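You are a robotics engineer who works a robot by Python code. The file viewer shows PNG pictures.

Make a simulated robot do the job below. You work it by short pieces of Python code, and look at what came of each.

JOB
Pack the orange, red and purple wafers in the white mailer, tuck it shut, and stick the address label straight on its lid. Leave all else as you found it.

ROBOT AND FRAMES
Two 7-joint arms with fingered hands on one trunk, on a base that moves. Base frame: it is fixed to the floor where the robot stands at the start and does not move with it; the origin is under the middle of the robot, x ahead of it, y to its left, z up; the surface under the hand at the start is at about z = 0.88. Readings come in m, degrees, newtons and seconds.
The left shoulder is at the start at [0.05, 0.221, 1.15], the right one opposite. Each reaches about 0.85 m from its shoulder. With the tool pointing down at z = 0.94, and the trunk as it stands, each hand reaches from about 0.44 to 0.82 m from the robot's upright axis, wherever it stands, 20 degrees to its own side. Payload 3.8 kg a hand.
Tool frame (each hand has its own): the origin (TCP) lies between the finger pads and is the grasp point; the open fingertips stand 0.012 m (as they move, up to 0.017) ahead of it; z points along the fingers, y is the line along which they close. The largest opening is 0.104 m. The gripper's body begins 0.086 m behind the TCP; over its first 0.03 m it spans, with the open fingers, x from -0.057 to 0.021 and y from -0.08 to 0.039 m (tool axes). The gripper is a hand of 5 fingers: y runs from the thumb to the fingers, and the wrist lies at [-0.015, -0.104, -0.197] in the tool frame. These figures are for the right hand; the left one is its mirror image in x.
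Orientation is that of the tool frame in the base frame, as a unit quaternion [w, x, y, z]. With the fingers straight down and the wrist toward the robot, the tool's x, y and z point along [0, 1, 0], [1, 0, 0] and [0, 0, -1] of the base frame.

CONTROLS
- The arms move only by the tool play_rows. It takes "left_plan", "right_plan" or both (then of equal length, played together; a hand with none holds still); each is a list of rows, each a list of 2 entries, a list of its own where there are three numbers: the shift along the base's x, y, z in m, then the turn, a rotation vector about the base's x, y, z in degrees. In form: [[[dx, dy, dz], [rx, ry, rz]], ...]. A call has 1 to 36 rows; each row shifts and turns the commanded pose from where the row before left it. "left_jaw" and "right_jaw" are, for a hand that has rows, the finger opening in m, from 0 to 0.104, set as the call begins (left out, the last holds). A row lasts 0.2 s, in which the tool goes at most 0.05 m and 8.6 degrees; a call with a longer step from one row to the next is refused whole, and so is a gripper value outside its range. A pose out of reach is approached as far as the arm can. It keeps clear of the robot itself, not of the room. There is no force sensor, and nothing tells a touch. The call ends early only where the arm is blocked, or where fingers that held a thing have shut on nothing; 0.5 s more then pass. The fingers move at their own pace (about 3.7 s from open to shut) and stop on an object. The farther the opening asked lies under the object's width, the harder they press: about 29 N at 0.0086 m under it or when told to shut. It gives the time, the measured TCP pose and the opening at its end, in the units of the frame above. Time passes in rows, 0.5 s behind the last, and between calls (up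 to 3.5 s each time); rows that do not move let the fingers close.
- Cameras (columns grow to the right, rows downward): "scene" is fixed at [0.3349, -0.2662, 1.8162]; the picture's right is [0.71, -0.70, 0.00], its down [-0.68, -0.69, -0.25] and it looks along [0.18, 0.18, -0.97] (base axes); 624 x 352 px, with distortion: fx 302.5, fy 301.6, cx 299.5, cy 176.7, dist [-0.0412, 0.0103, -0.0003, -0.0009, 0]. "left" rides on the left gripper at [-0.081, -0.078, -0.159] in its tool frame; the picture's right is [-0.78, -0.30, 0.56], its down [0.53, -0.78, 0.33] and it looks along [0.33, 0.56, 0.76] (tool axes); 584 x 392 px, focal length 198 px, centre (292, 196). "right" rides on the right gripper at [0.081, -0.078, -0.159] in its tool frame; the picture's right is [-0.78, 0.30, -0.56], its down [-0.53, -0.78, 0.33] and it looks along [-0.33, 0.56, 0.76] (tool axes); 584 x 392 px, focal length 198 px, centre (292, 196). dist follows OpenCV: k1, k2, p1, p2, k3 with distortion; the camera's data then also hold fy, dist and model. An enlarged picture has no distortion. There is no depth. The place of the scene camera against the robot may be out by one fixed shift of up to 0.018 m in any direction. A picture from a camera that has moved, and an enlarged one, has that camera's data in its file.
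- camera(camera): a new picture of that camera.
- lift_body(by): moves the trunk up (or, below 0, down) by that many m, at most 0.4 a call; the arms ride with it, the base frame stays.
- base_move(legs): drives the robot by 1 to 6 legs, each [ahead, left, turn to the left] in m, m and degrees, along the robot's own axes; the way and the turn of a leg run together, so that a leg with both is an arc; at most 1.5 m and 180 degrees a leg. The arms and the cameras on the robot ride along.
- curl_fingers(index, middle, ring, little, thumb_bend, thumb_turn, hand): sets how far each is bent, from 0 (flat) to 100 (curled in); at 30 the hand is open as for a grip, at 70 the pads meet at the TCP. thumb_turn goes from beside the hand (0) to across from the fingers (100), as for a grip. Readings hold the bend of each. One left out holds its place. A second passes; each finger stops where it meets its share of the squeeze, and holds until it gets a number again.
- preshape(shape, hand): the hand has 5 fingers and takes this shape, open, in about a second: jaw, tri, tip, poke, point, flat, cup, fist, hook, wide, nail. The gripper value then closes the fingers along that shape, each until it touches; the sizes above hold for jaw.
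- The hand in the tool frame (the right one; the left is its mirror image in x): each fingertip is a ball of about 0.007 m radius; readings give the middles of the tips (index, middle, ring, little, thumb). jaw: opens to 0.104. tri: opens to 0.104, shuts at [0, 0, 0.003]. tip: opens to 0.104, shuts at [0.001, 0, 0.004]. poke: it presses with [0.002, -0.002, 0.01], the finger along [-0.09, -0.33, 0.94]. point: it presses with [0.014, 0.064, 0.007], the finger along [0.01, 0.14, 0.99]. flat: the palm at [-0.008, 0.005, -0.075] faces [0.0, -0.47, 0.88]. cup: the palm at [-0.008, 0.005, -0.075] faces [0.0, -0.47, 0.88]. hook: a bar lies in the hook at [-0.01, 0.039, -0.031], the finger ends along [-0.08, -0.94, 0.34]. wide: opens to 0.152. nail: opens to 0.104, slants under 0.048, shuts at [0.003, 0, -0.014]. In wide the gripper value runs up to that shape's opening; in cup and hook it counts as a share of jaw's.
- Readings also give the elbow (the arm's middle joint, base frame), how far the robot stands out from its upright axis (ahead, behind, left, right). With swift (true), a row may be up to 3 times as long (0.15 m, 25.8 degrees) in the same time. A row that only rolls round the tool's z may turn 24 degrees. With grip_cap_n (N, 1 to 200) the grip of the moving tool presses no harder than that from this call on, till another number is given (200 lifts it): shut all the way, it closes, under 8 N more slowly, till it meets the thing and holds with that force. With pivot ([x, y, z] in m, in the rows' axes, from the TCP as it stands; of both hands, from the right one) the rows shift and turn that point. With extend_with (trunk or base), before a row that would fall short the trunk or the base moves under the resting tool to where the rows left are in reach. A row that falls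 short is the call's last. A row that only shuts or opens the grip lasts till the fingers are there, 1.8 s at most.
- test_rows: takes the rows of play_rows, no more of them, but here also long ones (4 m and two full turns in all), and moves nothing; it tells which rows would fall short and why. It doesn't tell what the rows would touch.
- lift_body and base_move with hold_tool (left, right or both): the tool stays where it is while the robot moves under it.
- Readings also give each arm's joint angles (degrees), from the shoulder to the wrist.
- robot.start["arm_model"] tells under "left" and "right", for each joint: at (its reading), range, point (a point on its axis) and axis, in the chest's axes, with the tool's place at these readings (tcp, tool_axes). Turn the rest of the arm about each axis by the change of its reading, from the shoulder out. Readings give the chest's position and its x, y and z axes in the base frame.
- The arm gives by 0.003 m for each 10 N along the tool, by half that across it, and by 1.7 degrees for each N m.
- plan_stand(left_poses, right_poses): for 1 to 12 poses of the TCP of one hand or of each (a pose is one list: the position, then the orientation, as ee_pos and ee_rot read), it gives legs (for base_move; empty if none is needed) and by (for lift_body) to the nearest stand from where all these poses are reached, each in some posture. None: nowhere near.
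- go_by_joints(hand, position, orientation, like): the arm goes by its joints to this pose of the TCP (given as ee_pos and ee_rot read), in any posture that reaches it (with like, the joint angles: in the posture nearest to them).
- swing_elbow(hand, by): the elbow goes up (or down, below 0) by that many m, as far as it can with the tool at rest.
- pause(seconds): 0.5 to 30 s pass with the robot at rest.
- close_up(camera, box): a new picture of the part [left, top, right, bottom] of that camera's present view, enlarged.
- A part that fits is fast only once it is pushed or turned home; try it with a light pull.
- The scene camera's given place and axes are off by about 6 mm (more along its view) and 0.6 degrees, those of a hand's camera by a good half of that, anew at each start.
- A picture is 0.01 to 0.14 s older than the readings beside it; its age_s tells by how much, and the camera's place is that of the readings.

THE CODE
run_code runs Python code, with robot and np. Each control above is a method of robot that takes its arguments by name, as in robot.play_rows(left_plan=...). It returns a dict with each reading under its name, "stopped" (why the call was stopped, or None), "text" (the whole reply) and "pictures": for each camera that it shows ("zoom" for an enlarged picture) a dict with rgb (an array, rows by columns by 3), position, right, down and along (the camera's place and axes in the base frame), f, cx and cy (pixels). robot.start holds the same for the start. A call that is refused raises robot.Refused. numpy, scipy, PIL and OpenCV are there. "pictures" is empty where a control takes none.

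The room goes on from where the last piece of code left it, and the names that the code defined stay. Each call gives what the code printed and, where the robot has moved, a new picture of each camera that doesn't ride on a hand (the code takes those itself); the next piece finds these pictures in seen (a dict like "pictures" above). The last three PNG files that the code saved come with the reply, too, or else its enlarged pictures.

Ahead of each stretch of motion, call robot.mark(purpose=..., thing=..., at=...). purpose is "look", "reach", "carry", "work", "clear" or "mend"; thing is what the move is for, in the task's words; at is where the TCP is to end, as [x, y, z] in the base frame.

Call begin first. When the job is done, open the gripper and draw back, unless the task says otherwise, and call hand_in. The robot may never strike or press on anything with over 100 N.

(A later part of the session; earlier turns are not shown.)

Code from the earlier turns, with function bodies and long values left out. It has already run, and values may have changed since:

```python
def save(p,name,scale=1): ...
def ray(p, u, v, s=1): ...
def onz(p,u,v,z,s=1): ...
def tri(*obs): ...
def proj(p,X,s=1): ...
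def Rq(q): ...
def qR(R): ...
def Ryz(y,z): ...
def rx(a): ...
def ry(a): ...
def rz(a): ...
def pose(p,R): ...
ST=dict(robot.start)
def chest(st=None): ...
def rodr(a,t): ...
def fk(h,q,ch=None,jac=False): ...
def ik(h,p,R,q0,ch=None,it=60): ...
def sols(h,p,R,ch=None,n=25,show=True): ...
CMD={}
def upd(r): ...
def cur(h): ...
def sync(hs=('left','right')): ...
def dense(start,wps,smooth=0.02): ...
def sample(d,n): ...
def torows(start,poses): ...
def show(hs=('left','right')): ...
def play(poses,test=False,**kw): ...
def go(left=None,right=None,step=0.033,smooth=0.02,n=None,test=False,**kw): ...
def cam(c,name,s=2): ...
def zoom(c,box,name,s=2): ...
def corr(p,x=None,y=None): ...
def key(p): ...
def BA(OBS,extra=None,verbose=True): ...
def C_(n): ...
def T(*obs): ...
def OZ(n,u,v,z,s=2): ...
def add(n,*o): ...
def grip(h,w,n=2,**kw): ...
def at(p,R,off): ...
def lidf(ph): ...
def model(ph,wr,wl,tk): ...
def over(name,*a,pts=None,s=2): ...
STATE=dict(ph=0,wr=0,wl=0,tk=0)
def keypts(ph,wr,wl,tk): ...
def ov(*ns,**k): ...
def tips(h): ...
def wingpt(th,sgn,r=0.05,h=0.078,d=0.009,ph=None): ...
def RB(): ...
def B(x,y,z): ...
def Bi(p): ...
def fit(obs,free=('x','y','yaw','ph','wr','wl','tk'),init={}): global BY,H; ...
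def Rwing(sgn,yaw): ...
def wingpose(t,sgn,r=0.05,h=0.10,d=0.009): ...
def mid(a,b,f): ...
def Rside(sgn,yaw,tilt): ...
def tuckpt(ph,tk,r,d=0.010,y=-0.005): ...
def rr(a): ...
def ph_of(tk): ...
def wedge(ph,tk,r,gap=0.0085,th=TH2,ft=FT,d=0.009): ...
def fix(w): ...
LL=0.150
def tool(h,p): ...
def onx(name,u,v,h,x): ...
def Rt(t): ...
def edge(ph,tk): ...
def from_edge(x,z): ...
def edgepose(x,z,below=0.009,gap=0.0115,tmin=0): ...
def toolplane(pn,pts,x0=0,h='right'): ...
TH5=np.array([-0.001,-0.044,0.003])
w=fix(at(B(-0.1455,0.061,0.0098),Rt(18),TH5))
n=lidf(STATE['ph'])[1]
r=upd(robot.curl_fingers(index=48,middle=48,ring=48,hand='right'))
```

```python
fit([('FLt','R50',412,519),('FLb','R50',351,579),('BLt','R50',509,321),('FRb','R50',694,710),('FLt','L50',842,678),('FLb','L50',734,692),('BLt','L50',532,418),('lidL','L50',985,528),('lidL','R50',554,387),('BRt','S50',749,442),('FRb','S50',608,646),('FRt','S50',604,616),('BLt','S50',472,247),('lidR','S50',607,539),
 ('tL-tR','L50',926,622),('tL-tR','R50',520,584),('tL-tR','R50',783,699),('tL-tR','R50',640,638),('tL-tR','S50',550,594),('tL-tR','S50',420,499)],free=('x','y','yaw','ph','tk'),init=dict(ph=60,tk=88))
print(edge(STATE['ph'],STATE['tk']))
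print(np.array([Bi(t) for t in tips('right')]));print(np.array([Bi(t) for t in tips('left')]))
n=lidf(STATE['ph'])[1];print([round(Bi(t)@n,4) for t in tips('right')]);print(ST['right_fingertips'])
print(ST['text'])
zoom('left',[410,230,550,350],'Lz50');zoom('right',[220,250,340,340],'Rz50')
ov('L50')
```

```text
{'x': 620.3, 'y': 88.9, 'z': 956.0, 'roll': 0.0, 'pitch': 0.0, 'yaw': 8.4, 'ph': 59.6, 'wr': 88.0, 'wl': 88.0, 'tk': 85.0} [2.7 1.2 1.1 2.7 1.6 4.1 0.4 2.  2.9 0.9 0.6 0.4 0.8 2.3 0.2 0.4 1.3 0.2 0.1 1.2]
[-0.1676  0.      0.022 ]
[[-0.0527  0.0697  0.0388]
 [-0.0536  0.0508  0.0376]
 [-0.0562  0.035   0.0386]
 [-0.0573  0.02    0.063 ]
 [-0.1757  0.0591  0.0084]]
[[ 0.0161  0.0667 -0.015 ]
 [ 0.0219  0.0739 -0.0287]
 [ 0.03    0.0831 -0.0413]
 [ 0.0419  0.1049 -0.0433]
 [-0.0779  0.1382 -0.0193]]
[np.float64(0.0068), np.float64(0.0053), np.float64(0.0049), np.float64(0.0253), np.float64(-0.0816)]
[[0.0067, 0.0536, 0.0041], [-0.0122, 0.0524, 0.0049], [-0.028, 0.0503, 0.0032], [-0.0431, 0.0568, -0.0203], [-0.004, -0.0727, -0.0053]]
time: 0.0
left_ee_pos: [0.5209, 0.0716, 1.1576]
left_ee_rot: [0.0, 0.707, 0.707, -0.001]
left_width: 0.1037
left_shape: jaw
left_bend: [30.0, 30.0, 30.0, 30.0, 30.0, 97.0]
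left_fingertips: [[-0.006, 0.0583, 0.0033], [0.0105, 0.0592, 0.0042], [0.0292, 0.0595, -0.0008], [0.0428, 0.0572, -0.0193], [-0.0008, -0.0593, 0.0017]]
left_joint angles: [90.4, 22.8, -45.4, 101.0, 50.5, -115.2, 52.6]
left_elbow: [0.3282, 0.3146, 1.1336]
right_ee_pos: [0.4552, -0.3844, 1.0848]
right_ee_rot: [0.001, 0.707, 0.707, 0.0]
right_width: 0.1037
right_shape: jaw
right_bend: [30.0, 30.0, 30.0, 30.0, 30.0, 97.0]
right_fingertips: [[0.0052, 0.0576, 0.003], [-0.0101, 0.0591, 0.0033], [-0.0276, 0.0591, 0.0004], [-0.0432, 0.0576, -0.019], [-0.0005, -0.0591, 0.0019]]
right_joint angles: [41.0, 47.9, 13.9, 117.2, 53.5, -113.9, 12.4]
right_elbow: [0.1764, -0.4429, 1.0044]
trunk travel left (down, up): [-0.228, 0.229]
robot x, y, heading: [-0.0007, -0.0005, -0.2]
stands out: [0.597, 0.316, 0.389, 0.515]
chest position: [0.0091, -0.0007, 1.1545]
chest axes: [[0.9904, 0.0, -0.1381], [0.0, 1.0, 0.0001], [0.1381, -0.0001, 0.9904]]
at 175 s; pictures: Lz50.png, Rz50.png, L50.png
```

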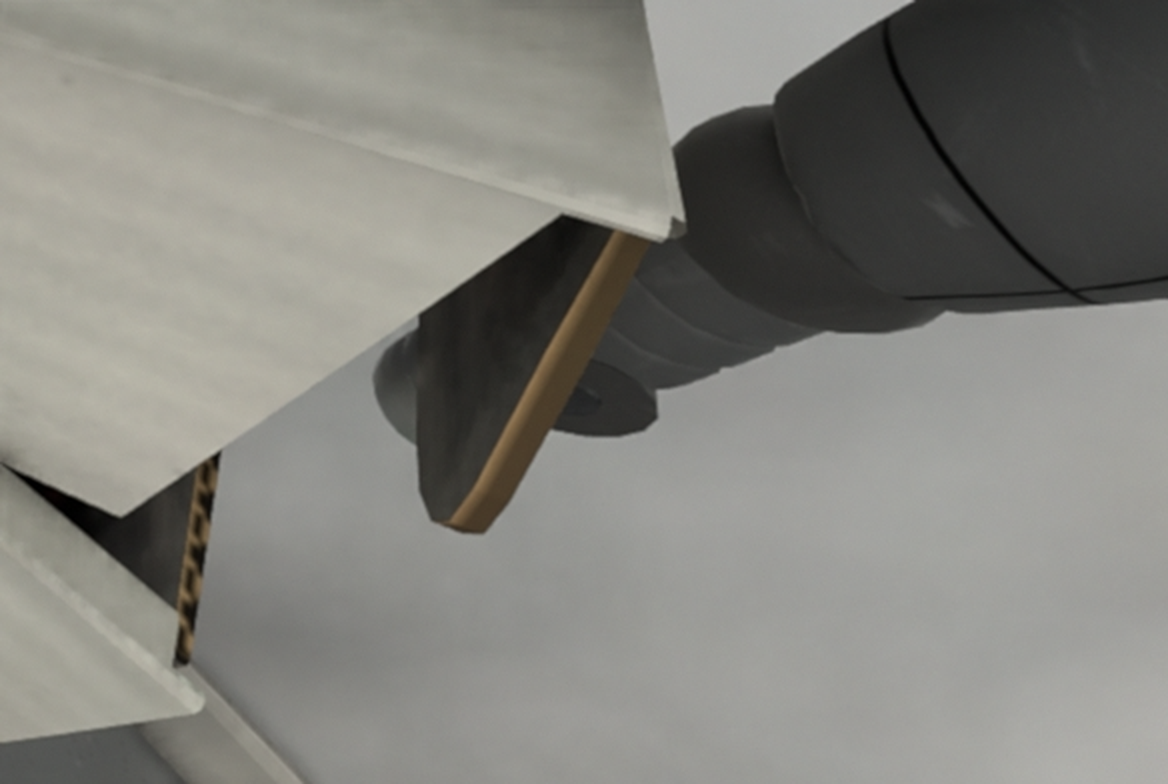

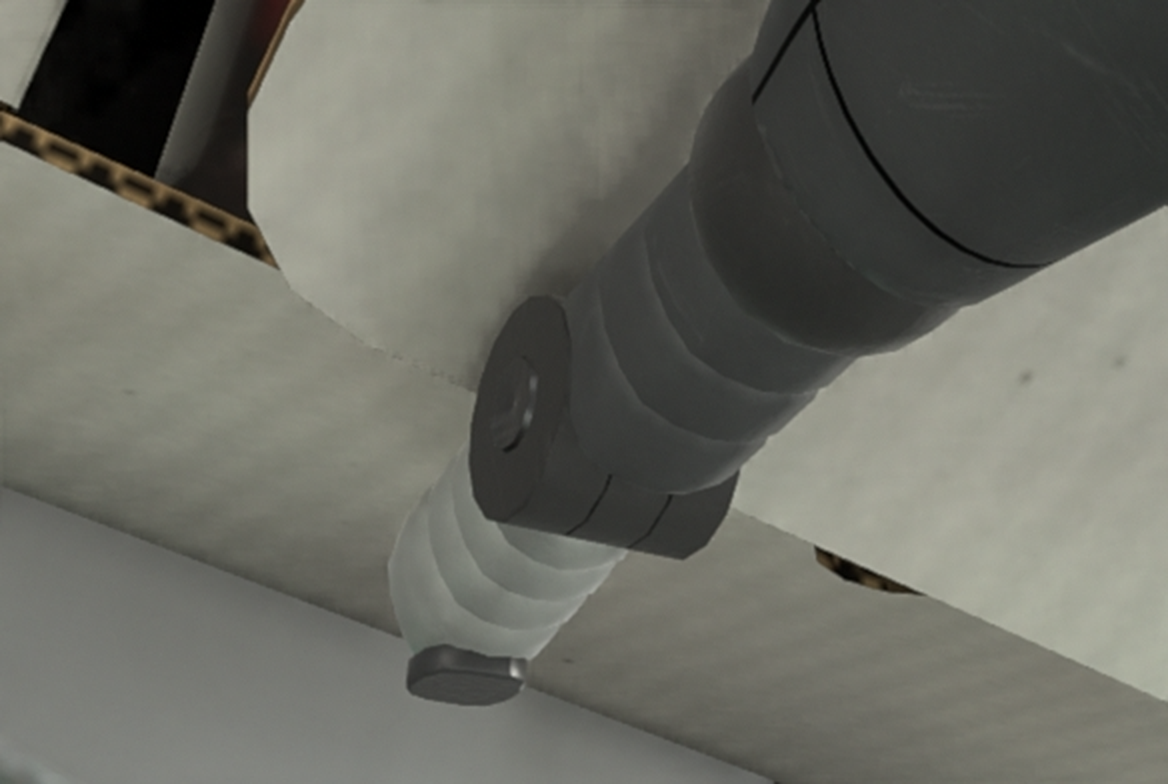

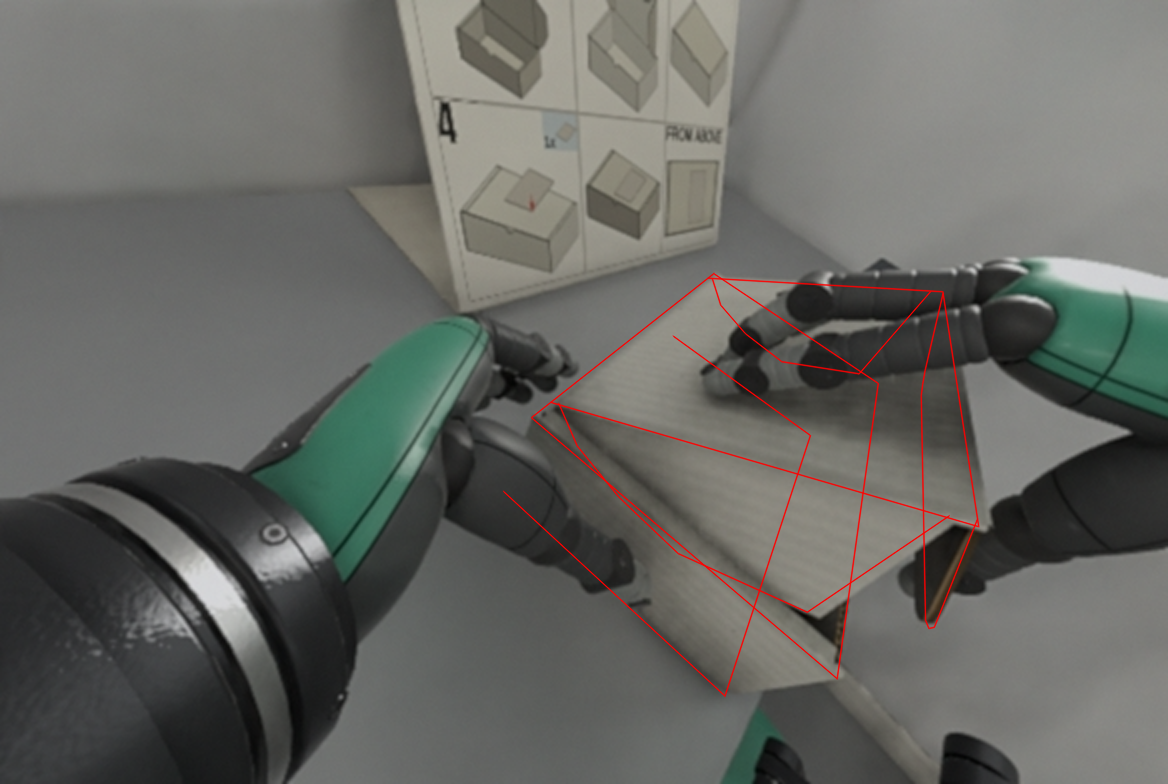

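```python
FT5=np.array(ST['right_fingertips'][1]);pf=Bi(tips('right')[1])
w=fix(at(B(pf[0]+0.006,pf[1],pf[2]+0.004),Rt(12),FT5))
robot.mark(purpose='work',thing='front flap of the white mailer',at=[float(v) for v in w[0]])
go(right=[w],n=4,smooth=0.002)
print(ST['right_bend'],ST['right_fingertips'])
r=upd(robot.curl_fingers(index=48,middle=48,ring=48,hand='right'));print(r['stopped'],ST['right_bend'],ST['right_fingertips']);show()
cam('left','L51');cam('right','R51');zoom('scene',[200,35,380,185],'S51')
print(np.array([Bi(t) for t in tips('right')]));print(np.array([Bi(t) for t in tips('left')]));print(r['text'][:300])
```

```text
t 176.9 stopped None
right [0.5121 0.1372 0.9918] err mm [-0.1  0.6  3.8] deg 0.3 w 0.1079 q [109.4, 20.6, -97.1, 116.4, 48.8, -82.3, 92.8] elb [0.3698, -0.2256, 1.1994]
[35.0, 42.0, 38.0, 29.0, 0.0, 98.0] [[0.0074, 0.052, 0.0051], [-0.0119, 0.0431, 0.0058], [-0.0276, 0.0493, 0.0031], [-0.0431, 0.0568, -0.0203], [-0.0041, -0.0701, -0.0043]]
None [43.0, 45.0, 44.0, 29.0, 9.0, 99.0] [[0.0057, 0.0406, 0.005], [-0.0105, 0.0389, 0.0048], [-0.0278, 0.0402, 0.0013], [-0.0431, 0.0568, -0.0203], [-0.0041, -0.07, -0.0024]]
left [0.5769 0.1885 0.9379] err mm [-1.5  0.3  0.5] deg 0.1 w 0.1035 q [41.6, 36.6, -22.0, 86.8, 96.9, -71.2, 8.4] elb [0.247, 0.4555, 0.9652]
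right [0.5124 0.1368 0.9914] err mm [0.2 0.2 3.4] deg 0.4 w 0.0965 q [109.4, 20.6, -97.1, 116.5, 48.8, -82.3, 92.8] elb [0.3698, -0.2256, 1.1994]
[[-0.0589  0.0691  0.0389]
 [-0.0606  0.0529  0.0388]
 [-0.06    0.0356  0.0426]
 [-0.0482  0.0205  0.0673]
 [-0.1686  0.0588  0.0233]]
[[ 0.0158  0.0667 -0.0149]
 [ 0.0216  0.0739 -0.0286]
 [ 0.0297  0.0831 -0.0412]
 [ 0.0416  0.105  -0.0432]
 [-0.0782  0.1382 -0.0192]]
time: 178.0
left_ee_pos: [0.5769, 0.1885, 0.9379]
left_ee_rot: [0.243, 0.754, 0.466, -0.393]
left_width: 0.1035
left_shape: jaw
left_bend: [30.0, 30.0, 30.0, 30.0, 30.0, 97.0]
left_fingertips: [[-0.0061, 0.058, 0.0031], [0.0105, 0.0586, 0.0034], [0.0278, 0.06, 0.0006], [0.0436, 0.0572, -0.0185], [0.
at 178 s; pictures: scene, L51.png, R51.png, S51.png
```

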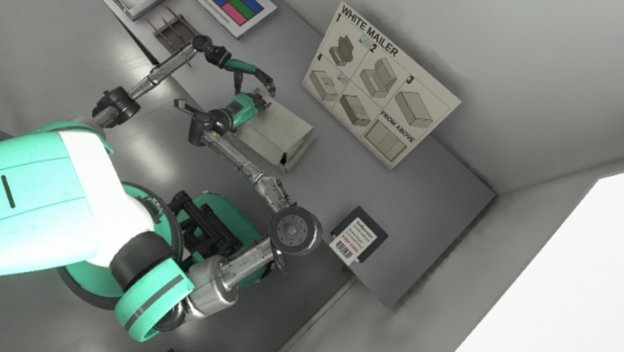

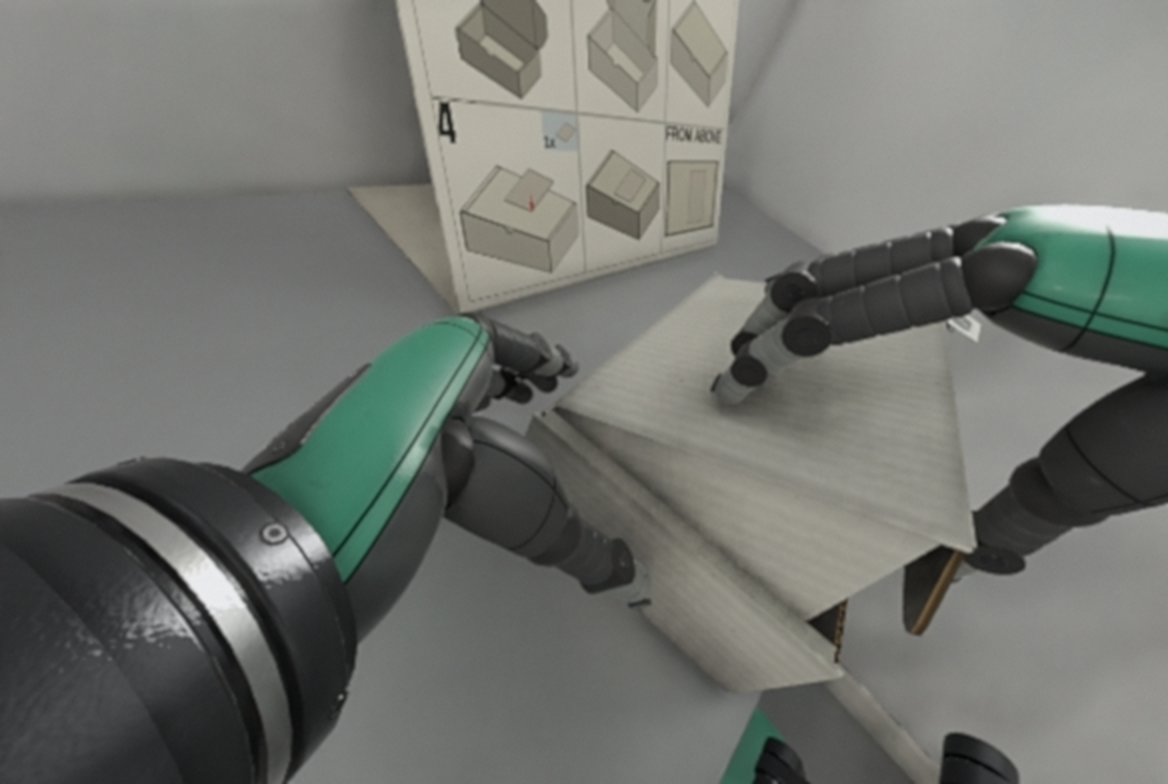

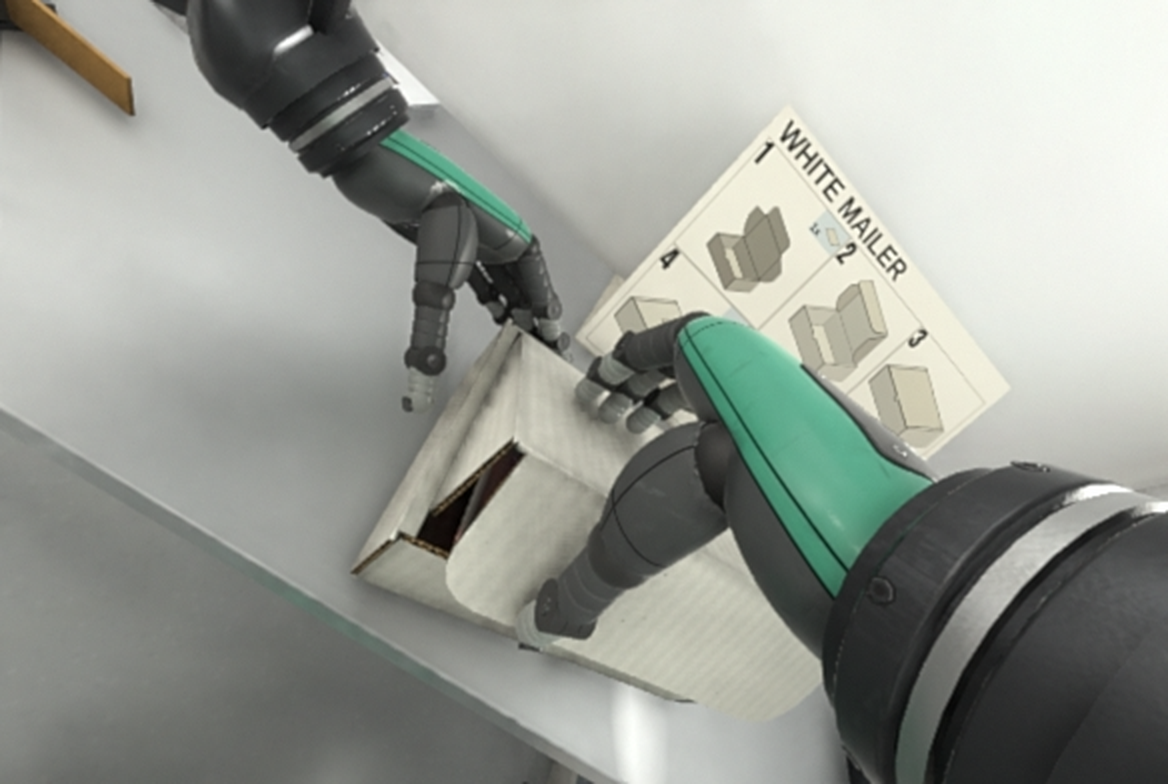

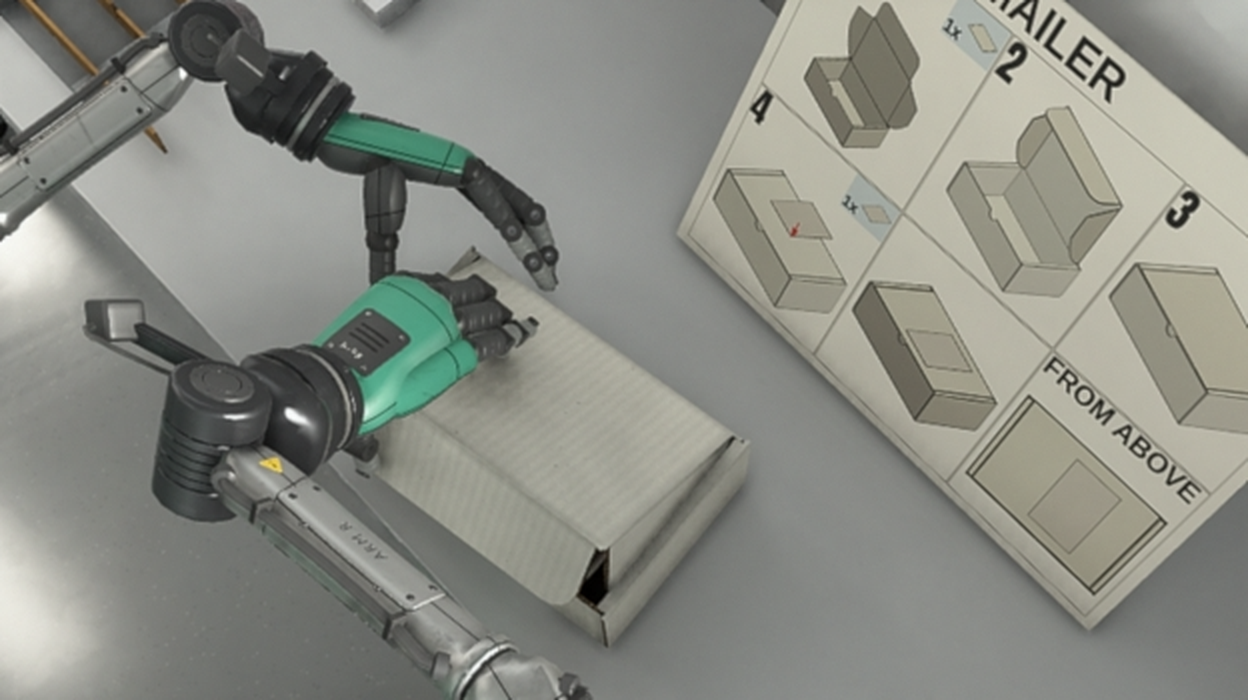

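```python
fit([('lidL','L51',970,550),('lidL','R51',514,440),('lidR','S51',604,547),
 ('tL-tR','L51',912,634),('tL-tR','R51',490,619),('tL-tR','R51',755,720),('tL-tR','R51',600,660),('tL-tR','S51',545,602),('tL-tR','S51',420,510)],free=('ph','tk'),init=dict(ph=62,tk=85))
print(edge(STATE['ph'],STATE['tk']))
u,n=lidf(STATE['ph']);print([round(Bi(t)@n,4) for t in tips('right')],[round(Bi(t)@u,4) for t in tips('right')])
u2,n2=lidf(STATE['ph']+STATE['tk']);d=Bi(tips('right')[4])-LL*u;print('thumb on flap',d@u2,d@n2)
zoom('right',[220,260,340,350],'Rz51')
ov('L51','R51')
```

```text
{'x': 620.3, 'y': 88.9, 'z': 956.0, 'roll': 0.0, 'pitch': 0.0, 'yaw': 8.4, 'ph': 62.8, 'wr': 88.0, 'wl': 88.0, 'tk': 83.1} [1.9 3.3 1.6 0.1 0.2 3.  1.5 1.5 2.5]
[-0.1704  0.      0.0139]
[np.float64(0.0076), np.float64(0.0068), np.float64(0.0105), np.float64(0.0378), np.float64(-0.0564)] [np.float64(0.0702), np.float64(0.0716), np.float64(0.0728), np.float64(0.0736), np.float64(0.1606)]
thumb on flap 0.05724996815420349 0.0037492623077753653
at 178 s; pictures: Rz51.png, L51.png, R51.png
```

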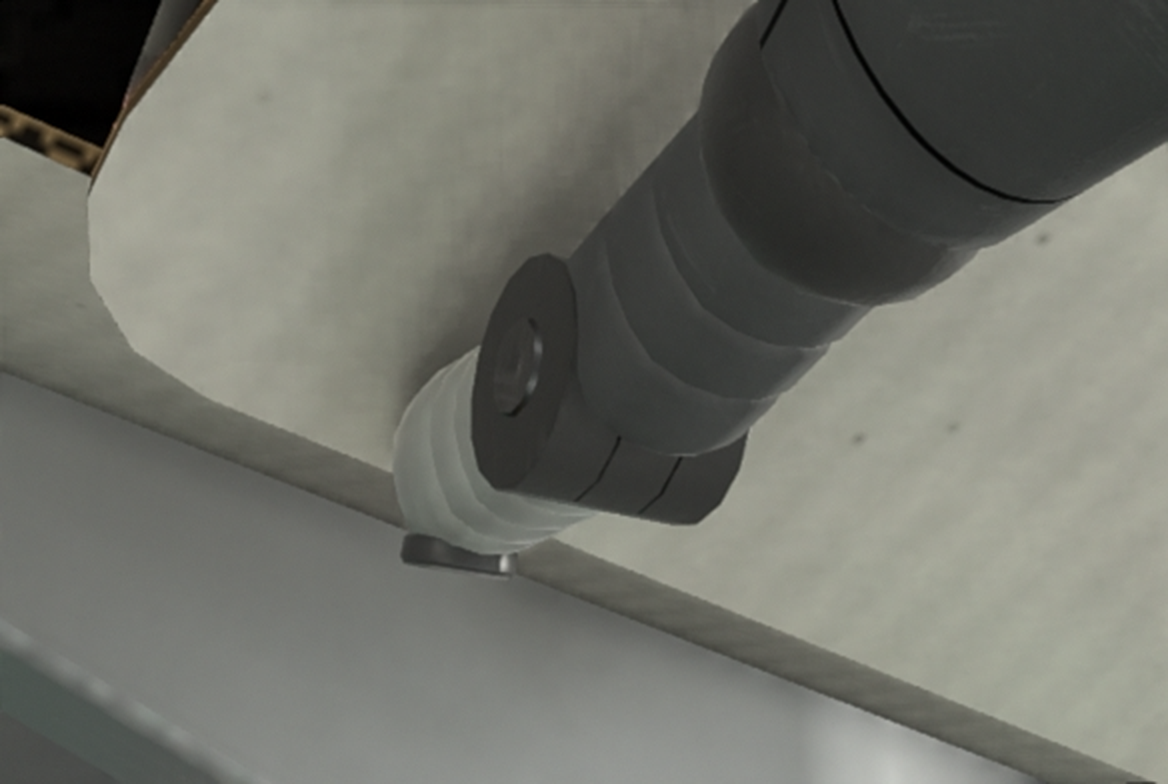

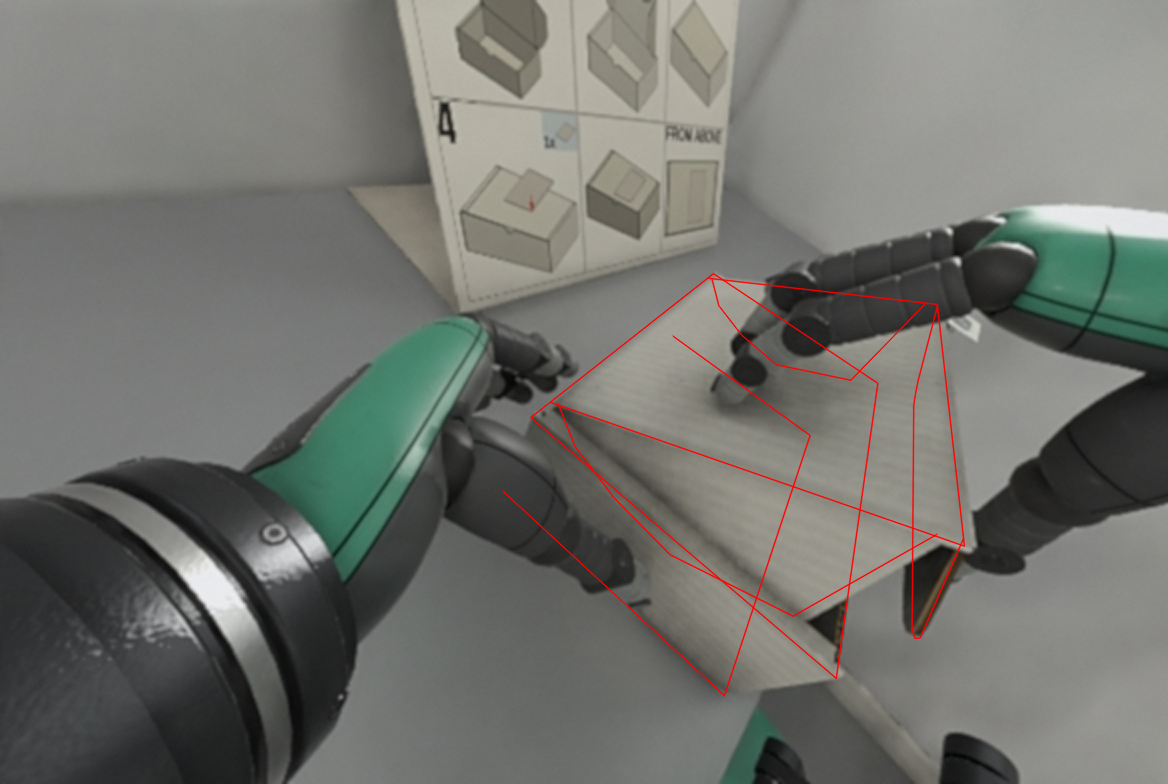

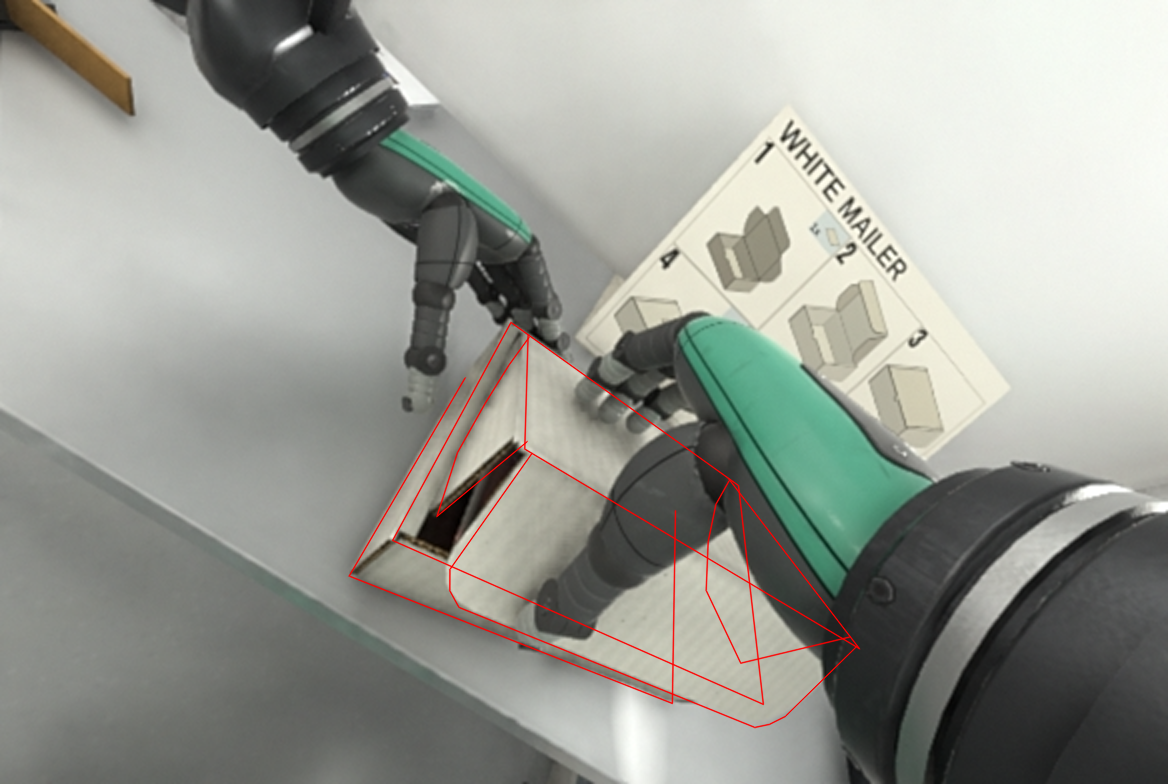

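```python
TH6=np.array([0,-0.0438,0.003])
w=fix(at(B(-0.135,0.061,0.0235),Rt(14.5),TH6))
print(w[0],CMD['right'][0])
robot.mark(purpose='work',thing='front flap of the white mailer',at=[float(v) for v in w[0]])
ps=sample(dense(CMD['right'],[w],0.002),3)
play({'right':list(ps)+[ps[-1]]*3},right_jaw=0.072)
print(ST['right_bend'],ST['right_fingertips'])
cam('left','L52');cam('right','R52');zoom('scene',[200,35,380,185],'S52')
print(np.array([Bi(t) for t in tips('right')]));print(np.array([Bi(t) for t in tips('left')]))
```

```text
[0.519  0.1355 0.9899] [0.5122 0.1366 0.988 ]
t 179.6 stopped None
right [0.5194 0.1363 0.993 ] err mm [0.4 0.8 3.1] deg 0.2 w 0.0739 q [109.3, 20.9, -97.9, 117.1, 45.5, -82.0, 94.0] elb [0.3672, -0.2278, 1.1999]
[46.0, 48.0, 50.0, 51.0, 37.0, 99.0] [[0.0057, 0.0385, 0.0034], [-0.0109, 0.0363, 0.0034], [-0.028, 0.0332, 0.0006], [-0.0417, 0.0342, -0.012], [-0.0021, -0.051, 0.0034]]
[[-0.0547  0.0675  0.0434]
 [-0.0568  0.0509  0.0429]
 [-0.0605  0.0338  0.0448]
 [-0.0626  0.0201  0.0572]
 [-0.1413  0.0594  0.0209]]
[[ 0.0182  0.0658 -0.0143]
 [ 0.024   0.0731 -0.0281]
 [ 0.0322  0.0823 -0.0407]
 [ 0.044   0.1042 -0.0427]
 [-0.0759  0.1371 -0.0187]]
at 180 s; pictures: scene, L52.png, R52.png, S52.png
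```

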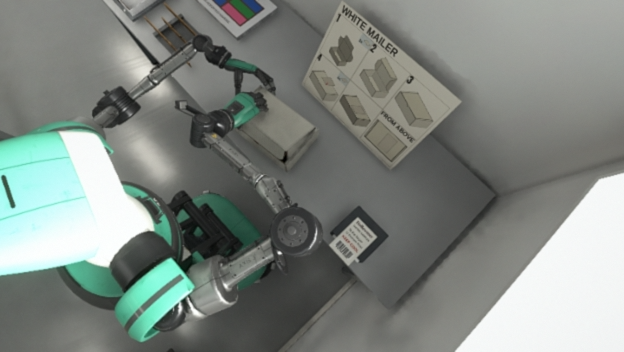

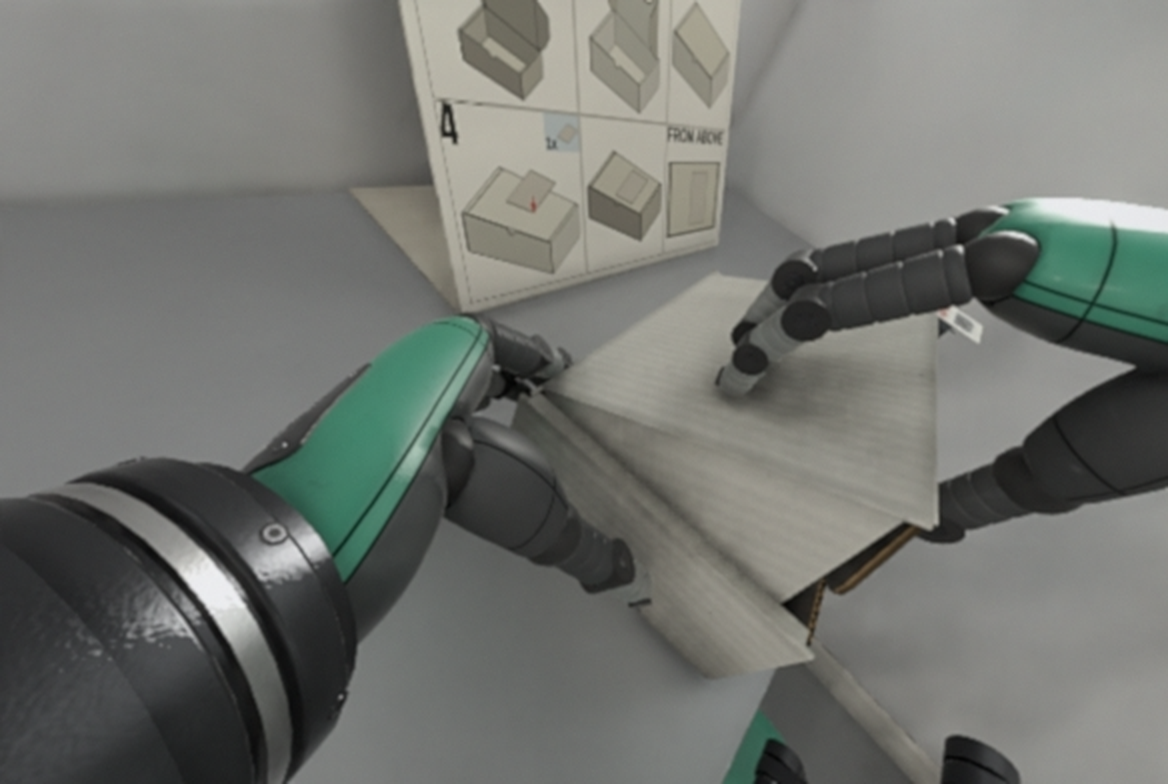

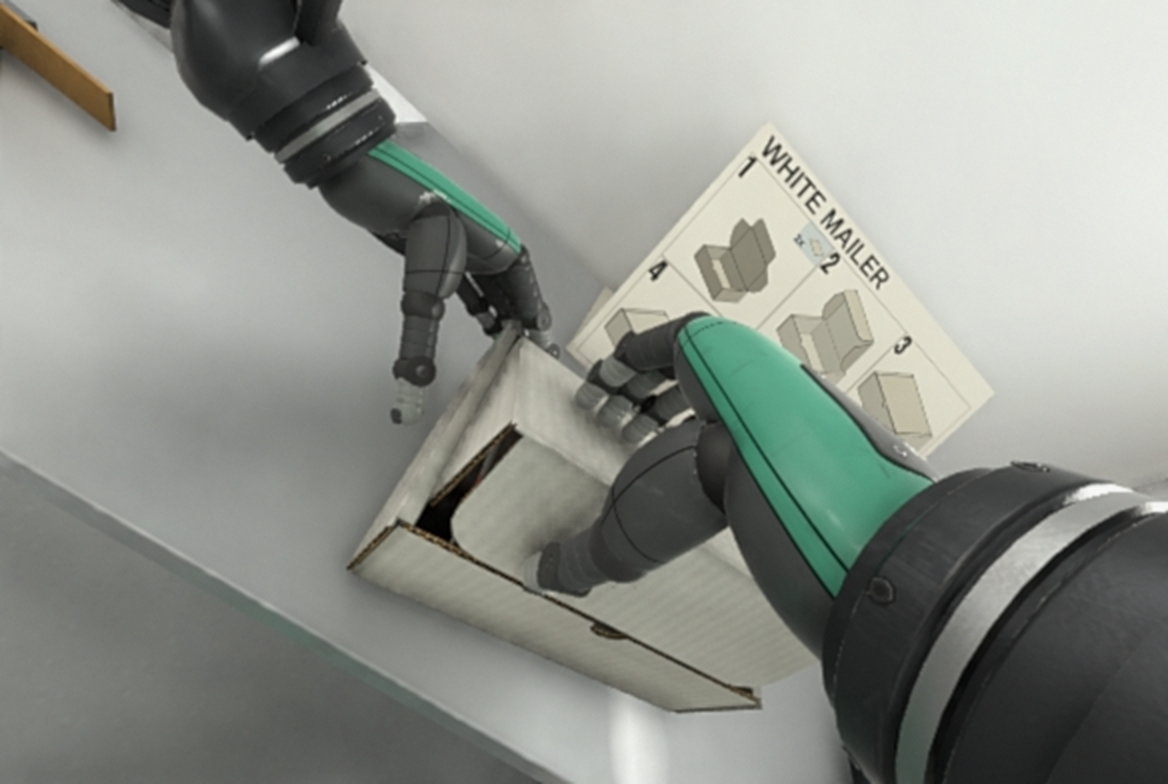

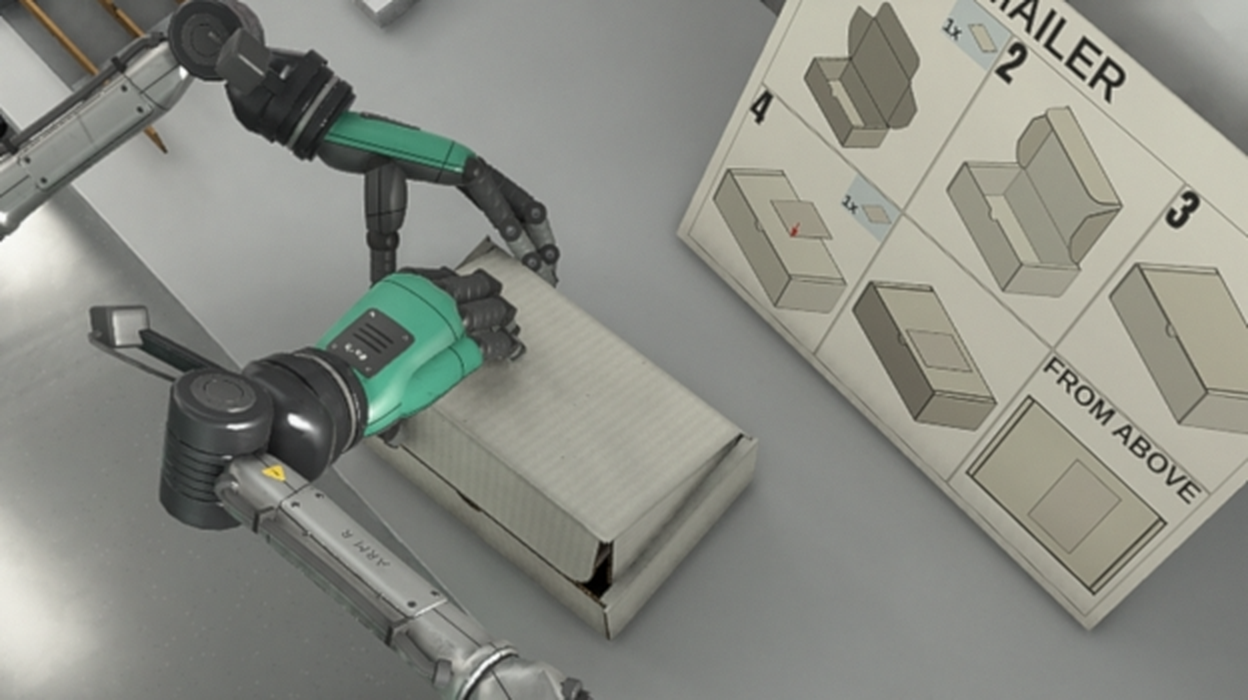

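```python
fit([('FLt','R52',396,518),('FLb','R52',346,567),('BLt','R52',511,321),('FRb','R52',675,712),('FRt','R52',761,708),('FLt','L52',813,658),('FLb','L52',710,679),('BLt','L52',519,396),('lidL','L52',933,528),('lidL','R52',514,423),('BRt','S52',758,441),('FRb','S52',611,640),('FRt','S52',607,609),('BLt','S52',489,238),('lidR','S52',607,540),
 ('tL-tR','L52',836,593),('tL-tR','R52',480,556),('tL-tR','R52',735,686),('tL-tR','R52',620,628),('tL-tR','S52',572,577),('tL-tR','S52',425,463)],free=('x','y','yaw','ph','tk'),init=dict(ph=62,tk=100))
def rep():
    print('edge',edge(STATE['ph'],STATE['tk']))
    print(np.array([Bi(t) for t in tips('right')]));print(np.array([Bi(t) for t in tips('left')]))
    u,n=lidf(STATE['ph']);print('gap',np.array([Bi(t)@n for t in tips('right')]),'s',np.array([Bi(t)@u for t in tips('right')]))
    u2,n2=lidf(STATE['ph']+STATE['tk']);d=Bi(tips('right')[4])-LL*u;print('thumb on flap',d@u2,d@n2)
rep()
zoom('left',[380,230,500,340],'Lz52');zoom('right',[185,240,325,340],'Rz52');zoom('scene',[255,120,300,175],'Sz52')
```

```text
{'x': 629.6, 'y': 86.3, 'z': 956.0, 'roll': 0.0, 'pitch': 0.0, 'yaw': 6.5, 'ph': 62.5, 'wr': 88.0, 'wl': 88.0, 'tk': 100.1} [3.6 1.6 3.8 3.7 0.8 2.  2.6 1.  2.8 2.3 1.4 0.6 0.2 1.6 2.5 2.1 1.5 1.4 1.2 0.1 1.9]
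edge [-0.1528  0.      0.0063]
[[-0.0659  0.0693  0.0434]
 [-0.0674  0.0526  0.0429]
 [-0.0705  0.0354  0.0448]
 [-0.0722  0.0216  0.0572]
 [-0.1522  0.0583  0.0209]]
[[ 0.0071  0.07   -0.0143]
 [ 0.0126  0.0775 -0.0281]
 [ 0.0204  0.0869 -0.0407]
 [ 0.0315  0.1092 -0.0427]
 [-0.0894  0.1382 -0.0187]]
gap [ 0.0081  0.0069  0.0072  0.0174 -0.0517] s [0.0785 0.0796 0.0832 0.0905 0.1446]
thumb on flap 0.05187478332001477 0.0037529772318698
at 180 s; pictures: Lz52.png, Rz52.png, Sz52.png
```

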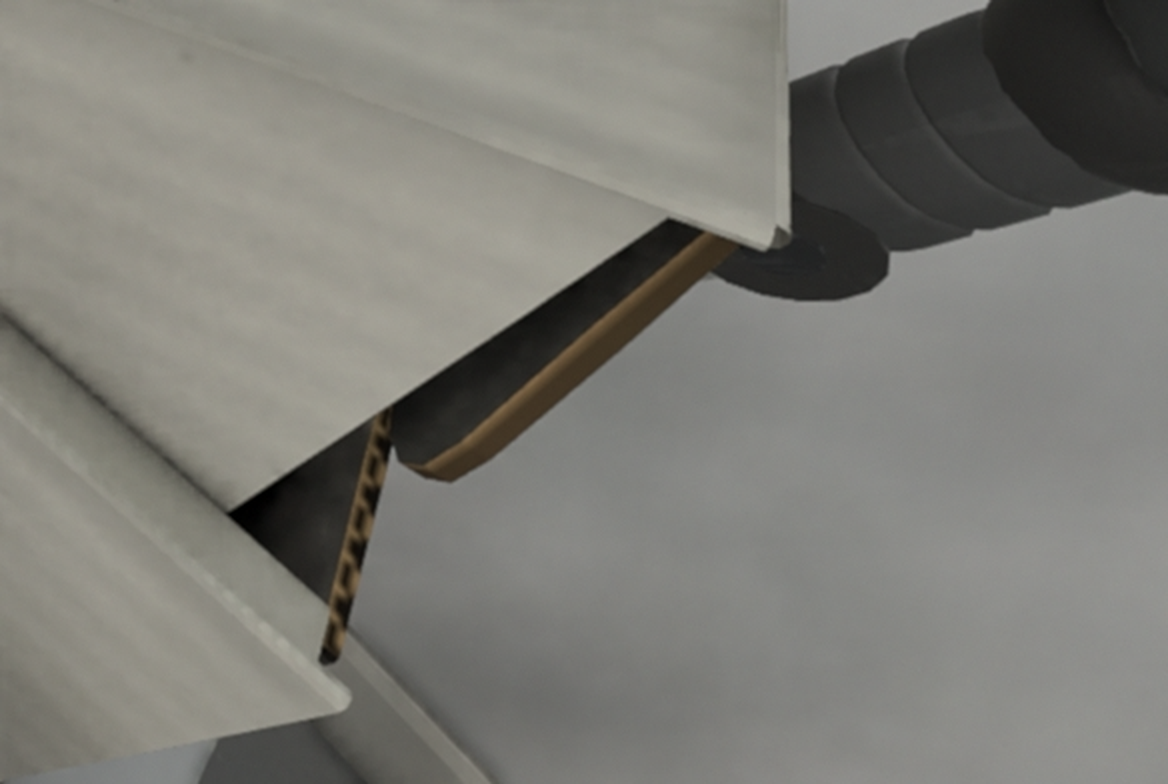

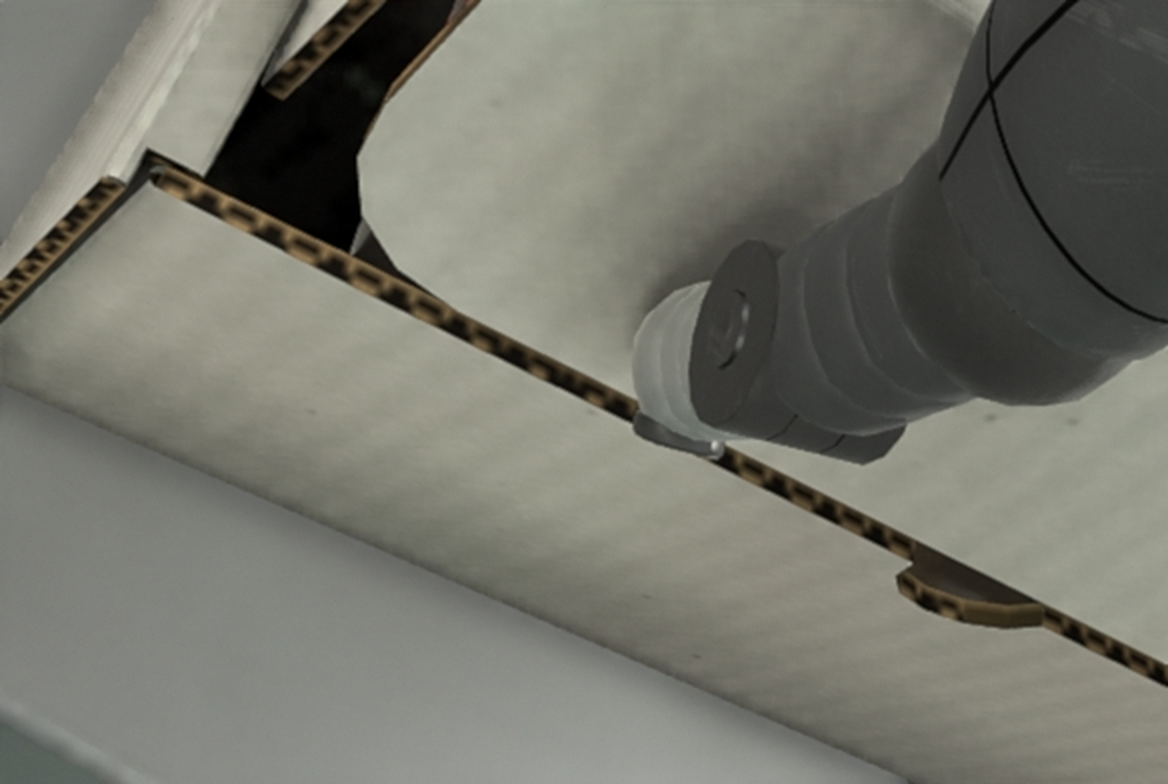

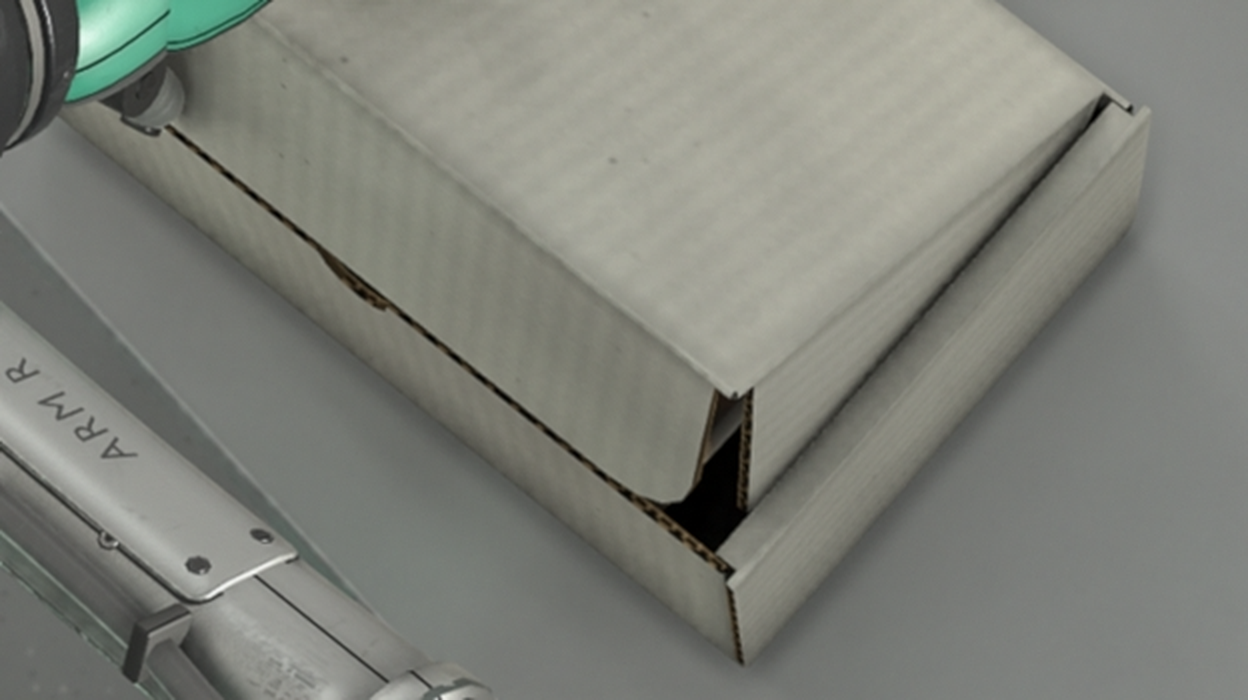

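```python
w=(CMD['right'][0]+RB().apply([0.0065,0,0.002]),CMD['right'][1])
robot.mark(purpose='work',thing='front flap of the white mailer',at=[float(v) for v in w[0]])
go(right=[w],n=3,right_jaw=0.064)
print(ST['right_bend'],ST['right_fingertips'])
cam('left','L53');cam('right','R53');zoom('scene',[200,35,380,185],'S53');rep()
```

```text
t 180.7 stopped None
right [0.5235 0.1353 0.9945] err mm [-1.9 -1.   2.6] deg 0.3 w 0.0668 q [110.0, 20.7, -98.6, 115.8, 46.3, -80.7, 93.6] elb [0.3679, -0.2259, 1.2046]
[48.0, 50.0, 51.0, 52.0, 41.0, 99.0] [[0.0046, 0.0357, 0.0039], [-0.0113, 0.0335, 0.0037], [-0.0268, 0.0321, 0.0006], [-0.042, 0.0338, -0.0114], [-0.0011, -0.0504, 0.0017]]
edge [-0.1528  0.      0.0063]
[[-0.0645  0.0667  0.0436]
 [-0.0661  0.0507  0.0433]
 [-0.0676  0.0352  0.046 ]
 [-0.0684  0.02    0.0581]
 [-0.1481  0.0577  0.0242]]
[[ 0.0069  0.0701 -0.0143]
 [ 0.0124  0.0775 -0.0281]
 [ 0.0202  0.087  -0.0407]
 [ 0.0313  0.1092 -0.0427]
 [-0.0896  0.1382 -0.0187]]
gap [ 0.0089  0.0079  0.0096  0.02   -0.0469] s [0.0774 0.0786 0.0812 0.0875 0.1426]
thumb on flap 0.04744041212338403 0.0008868942513475406
at 181 s; pictures: scene, L53.png, R53.png, S53.png
```

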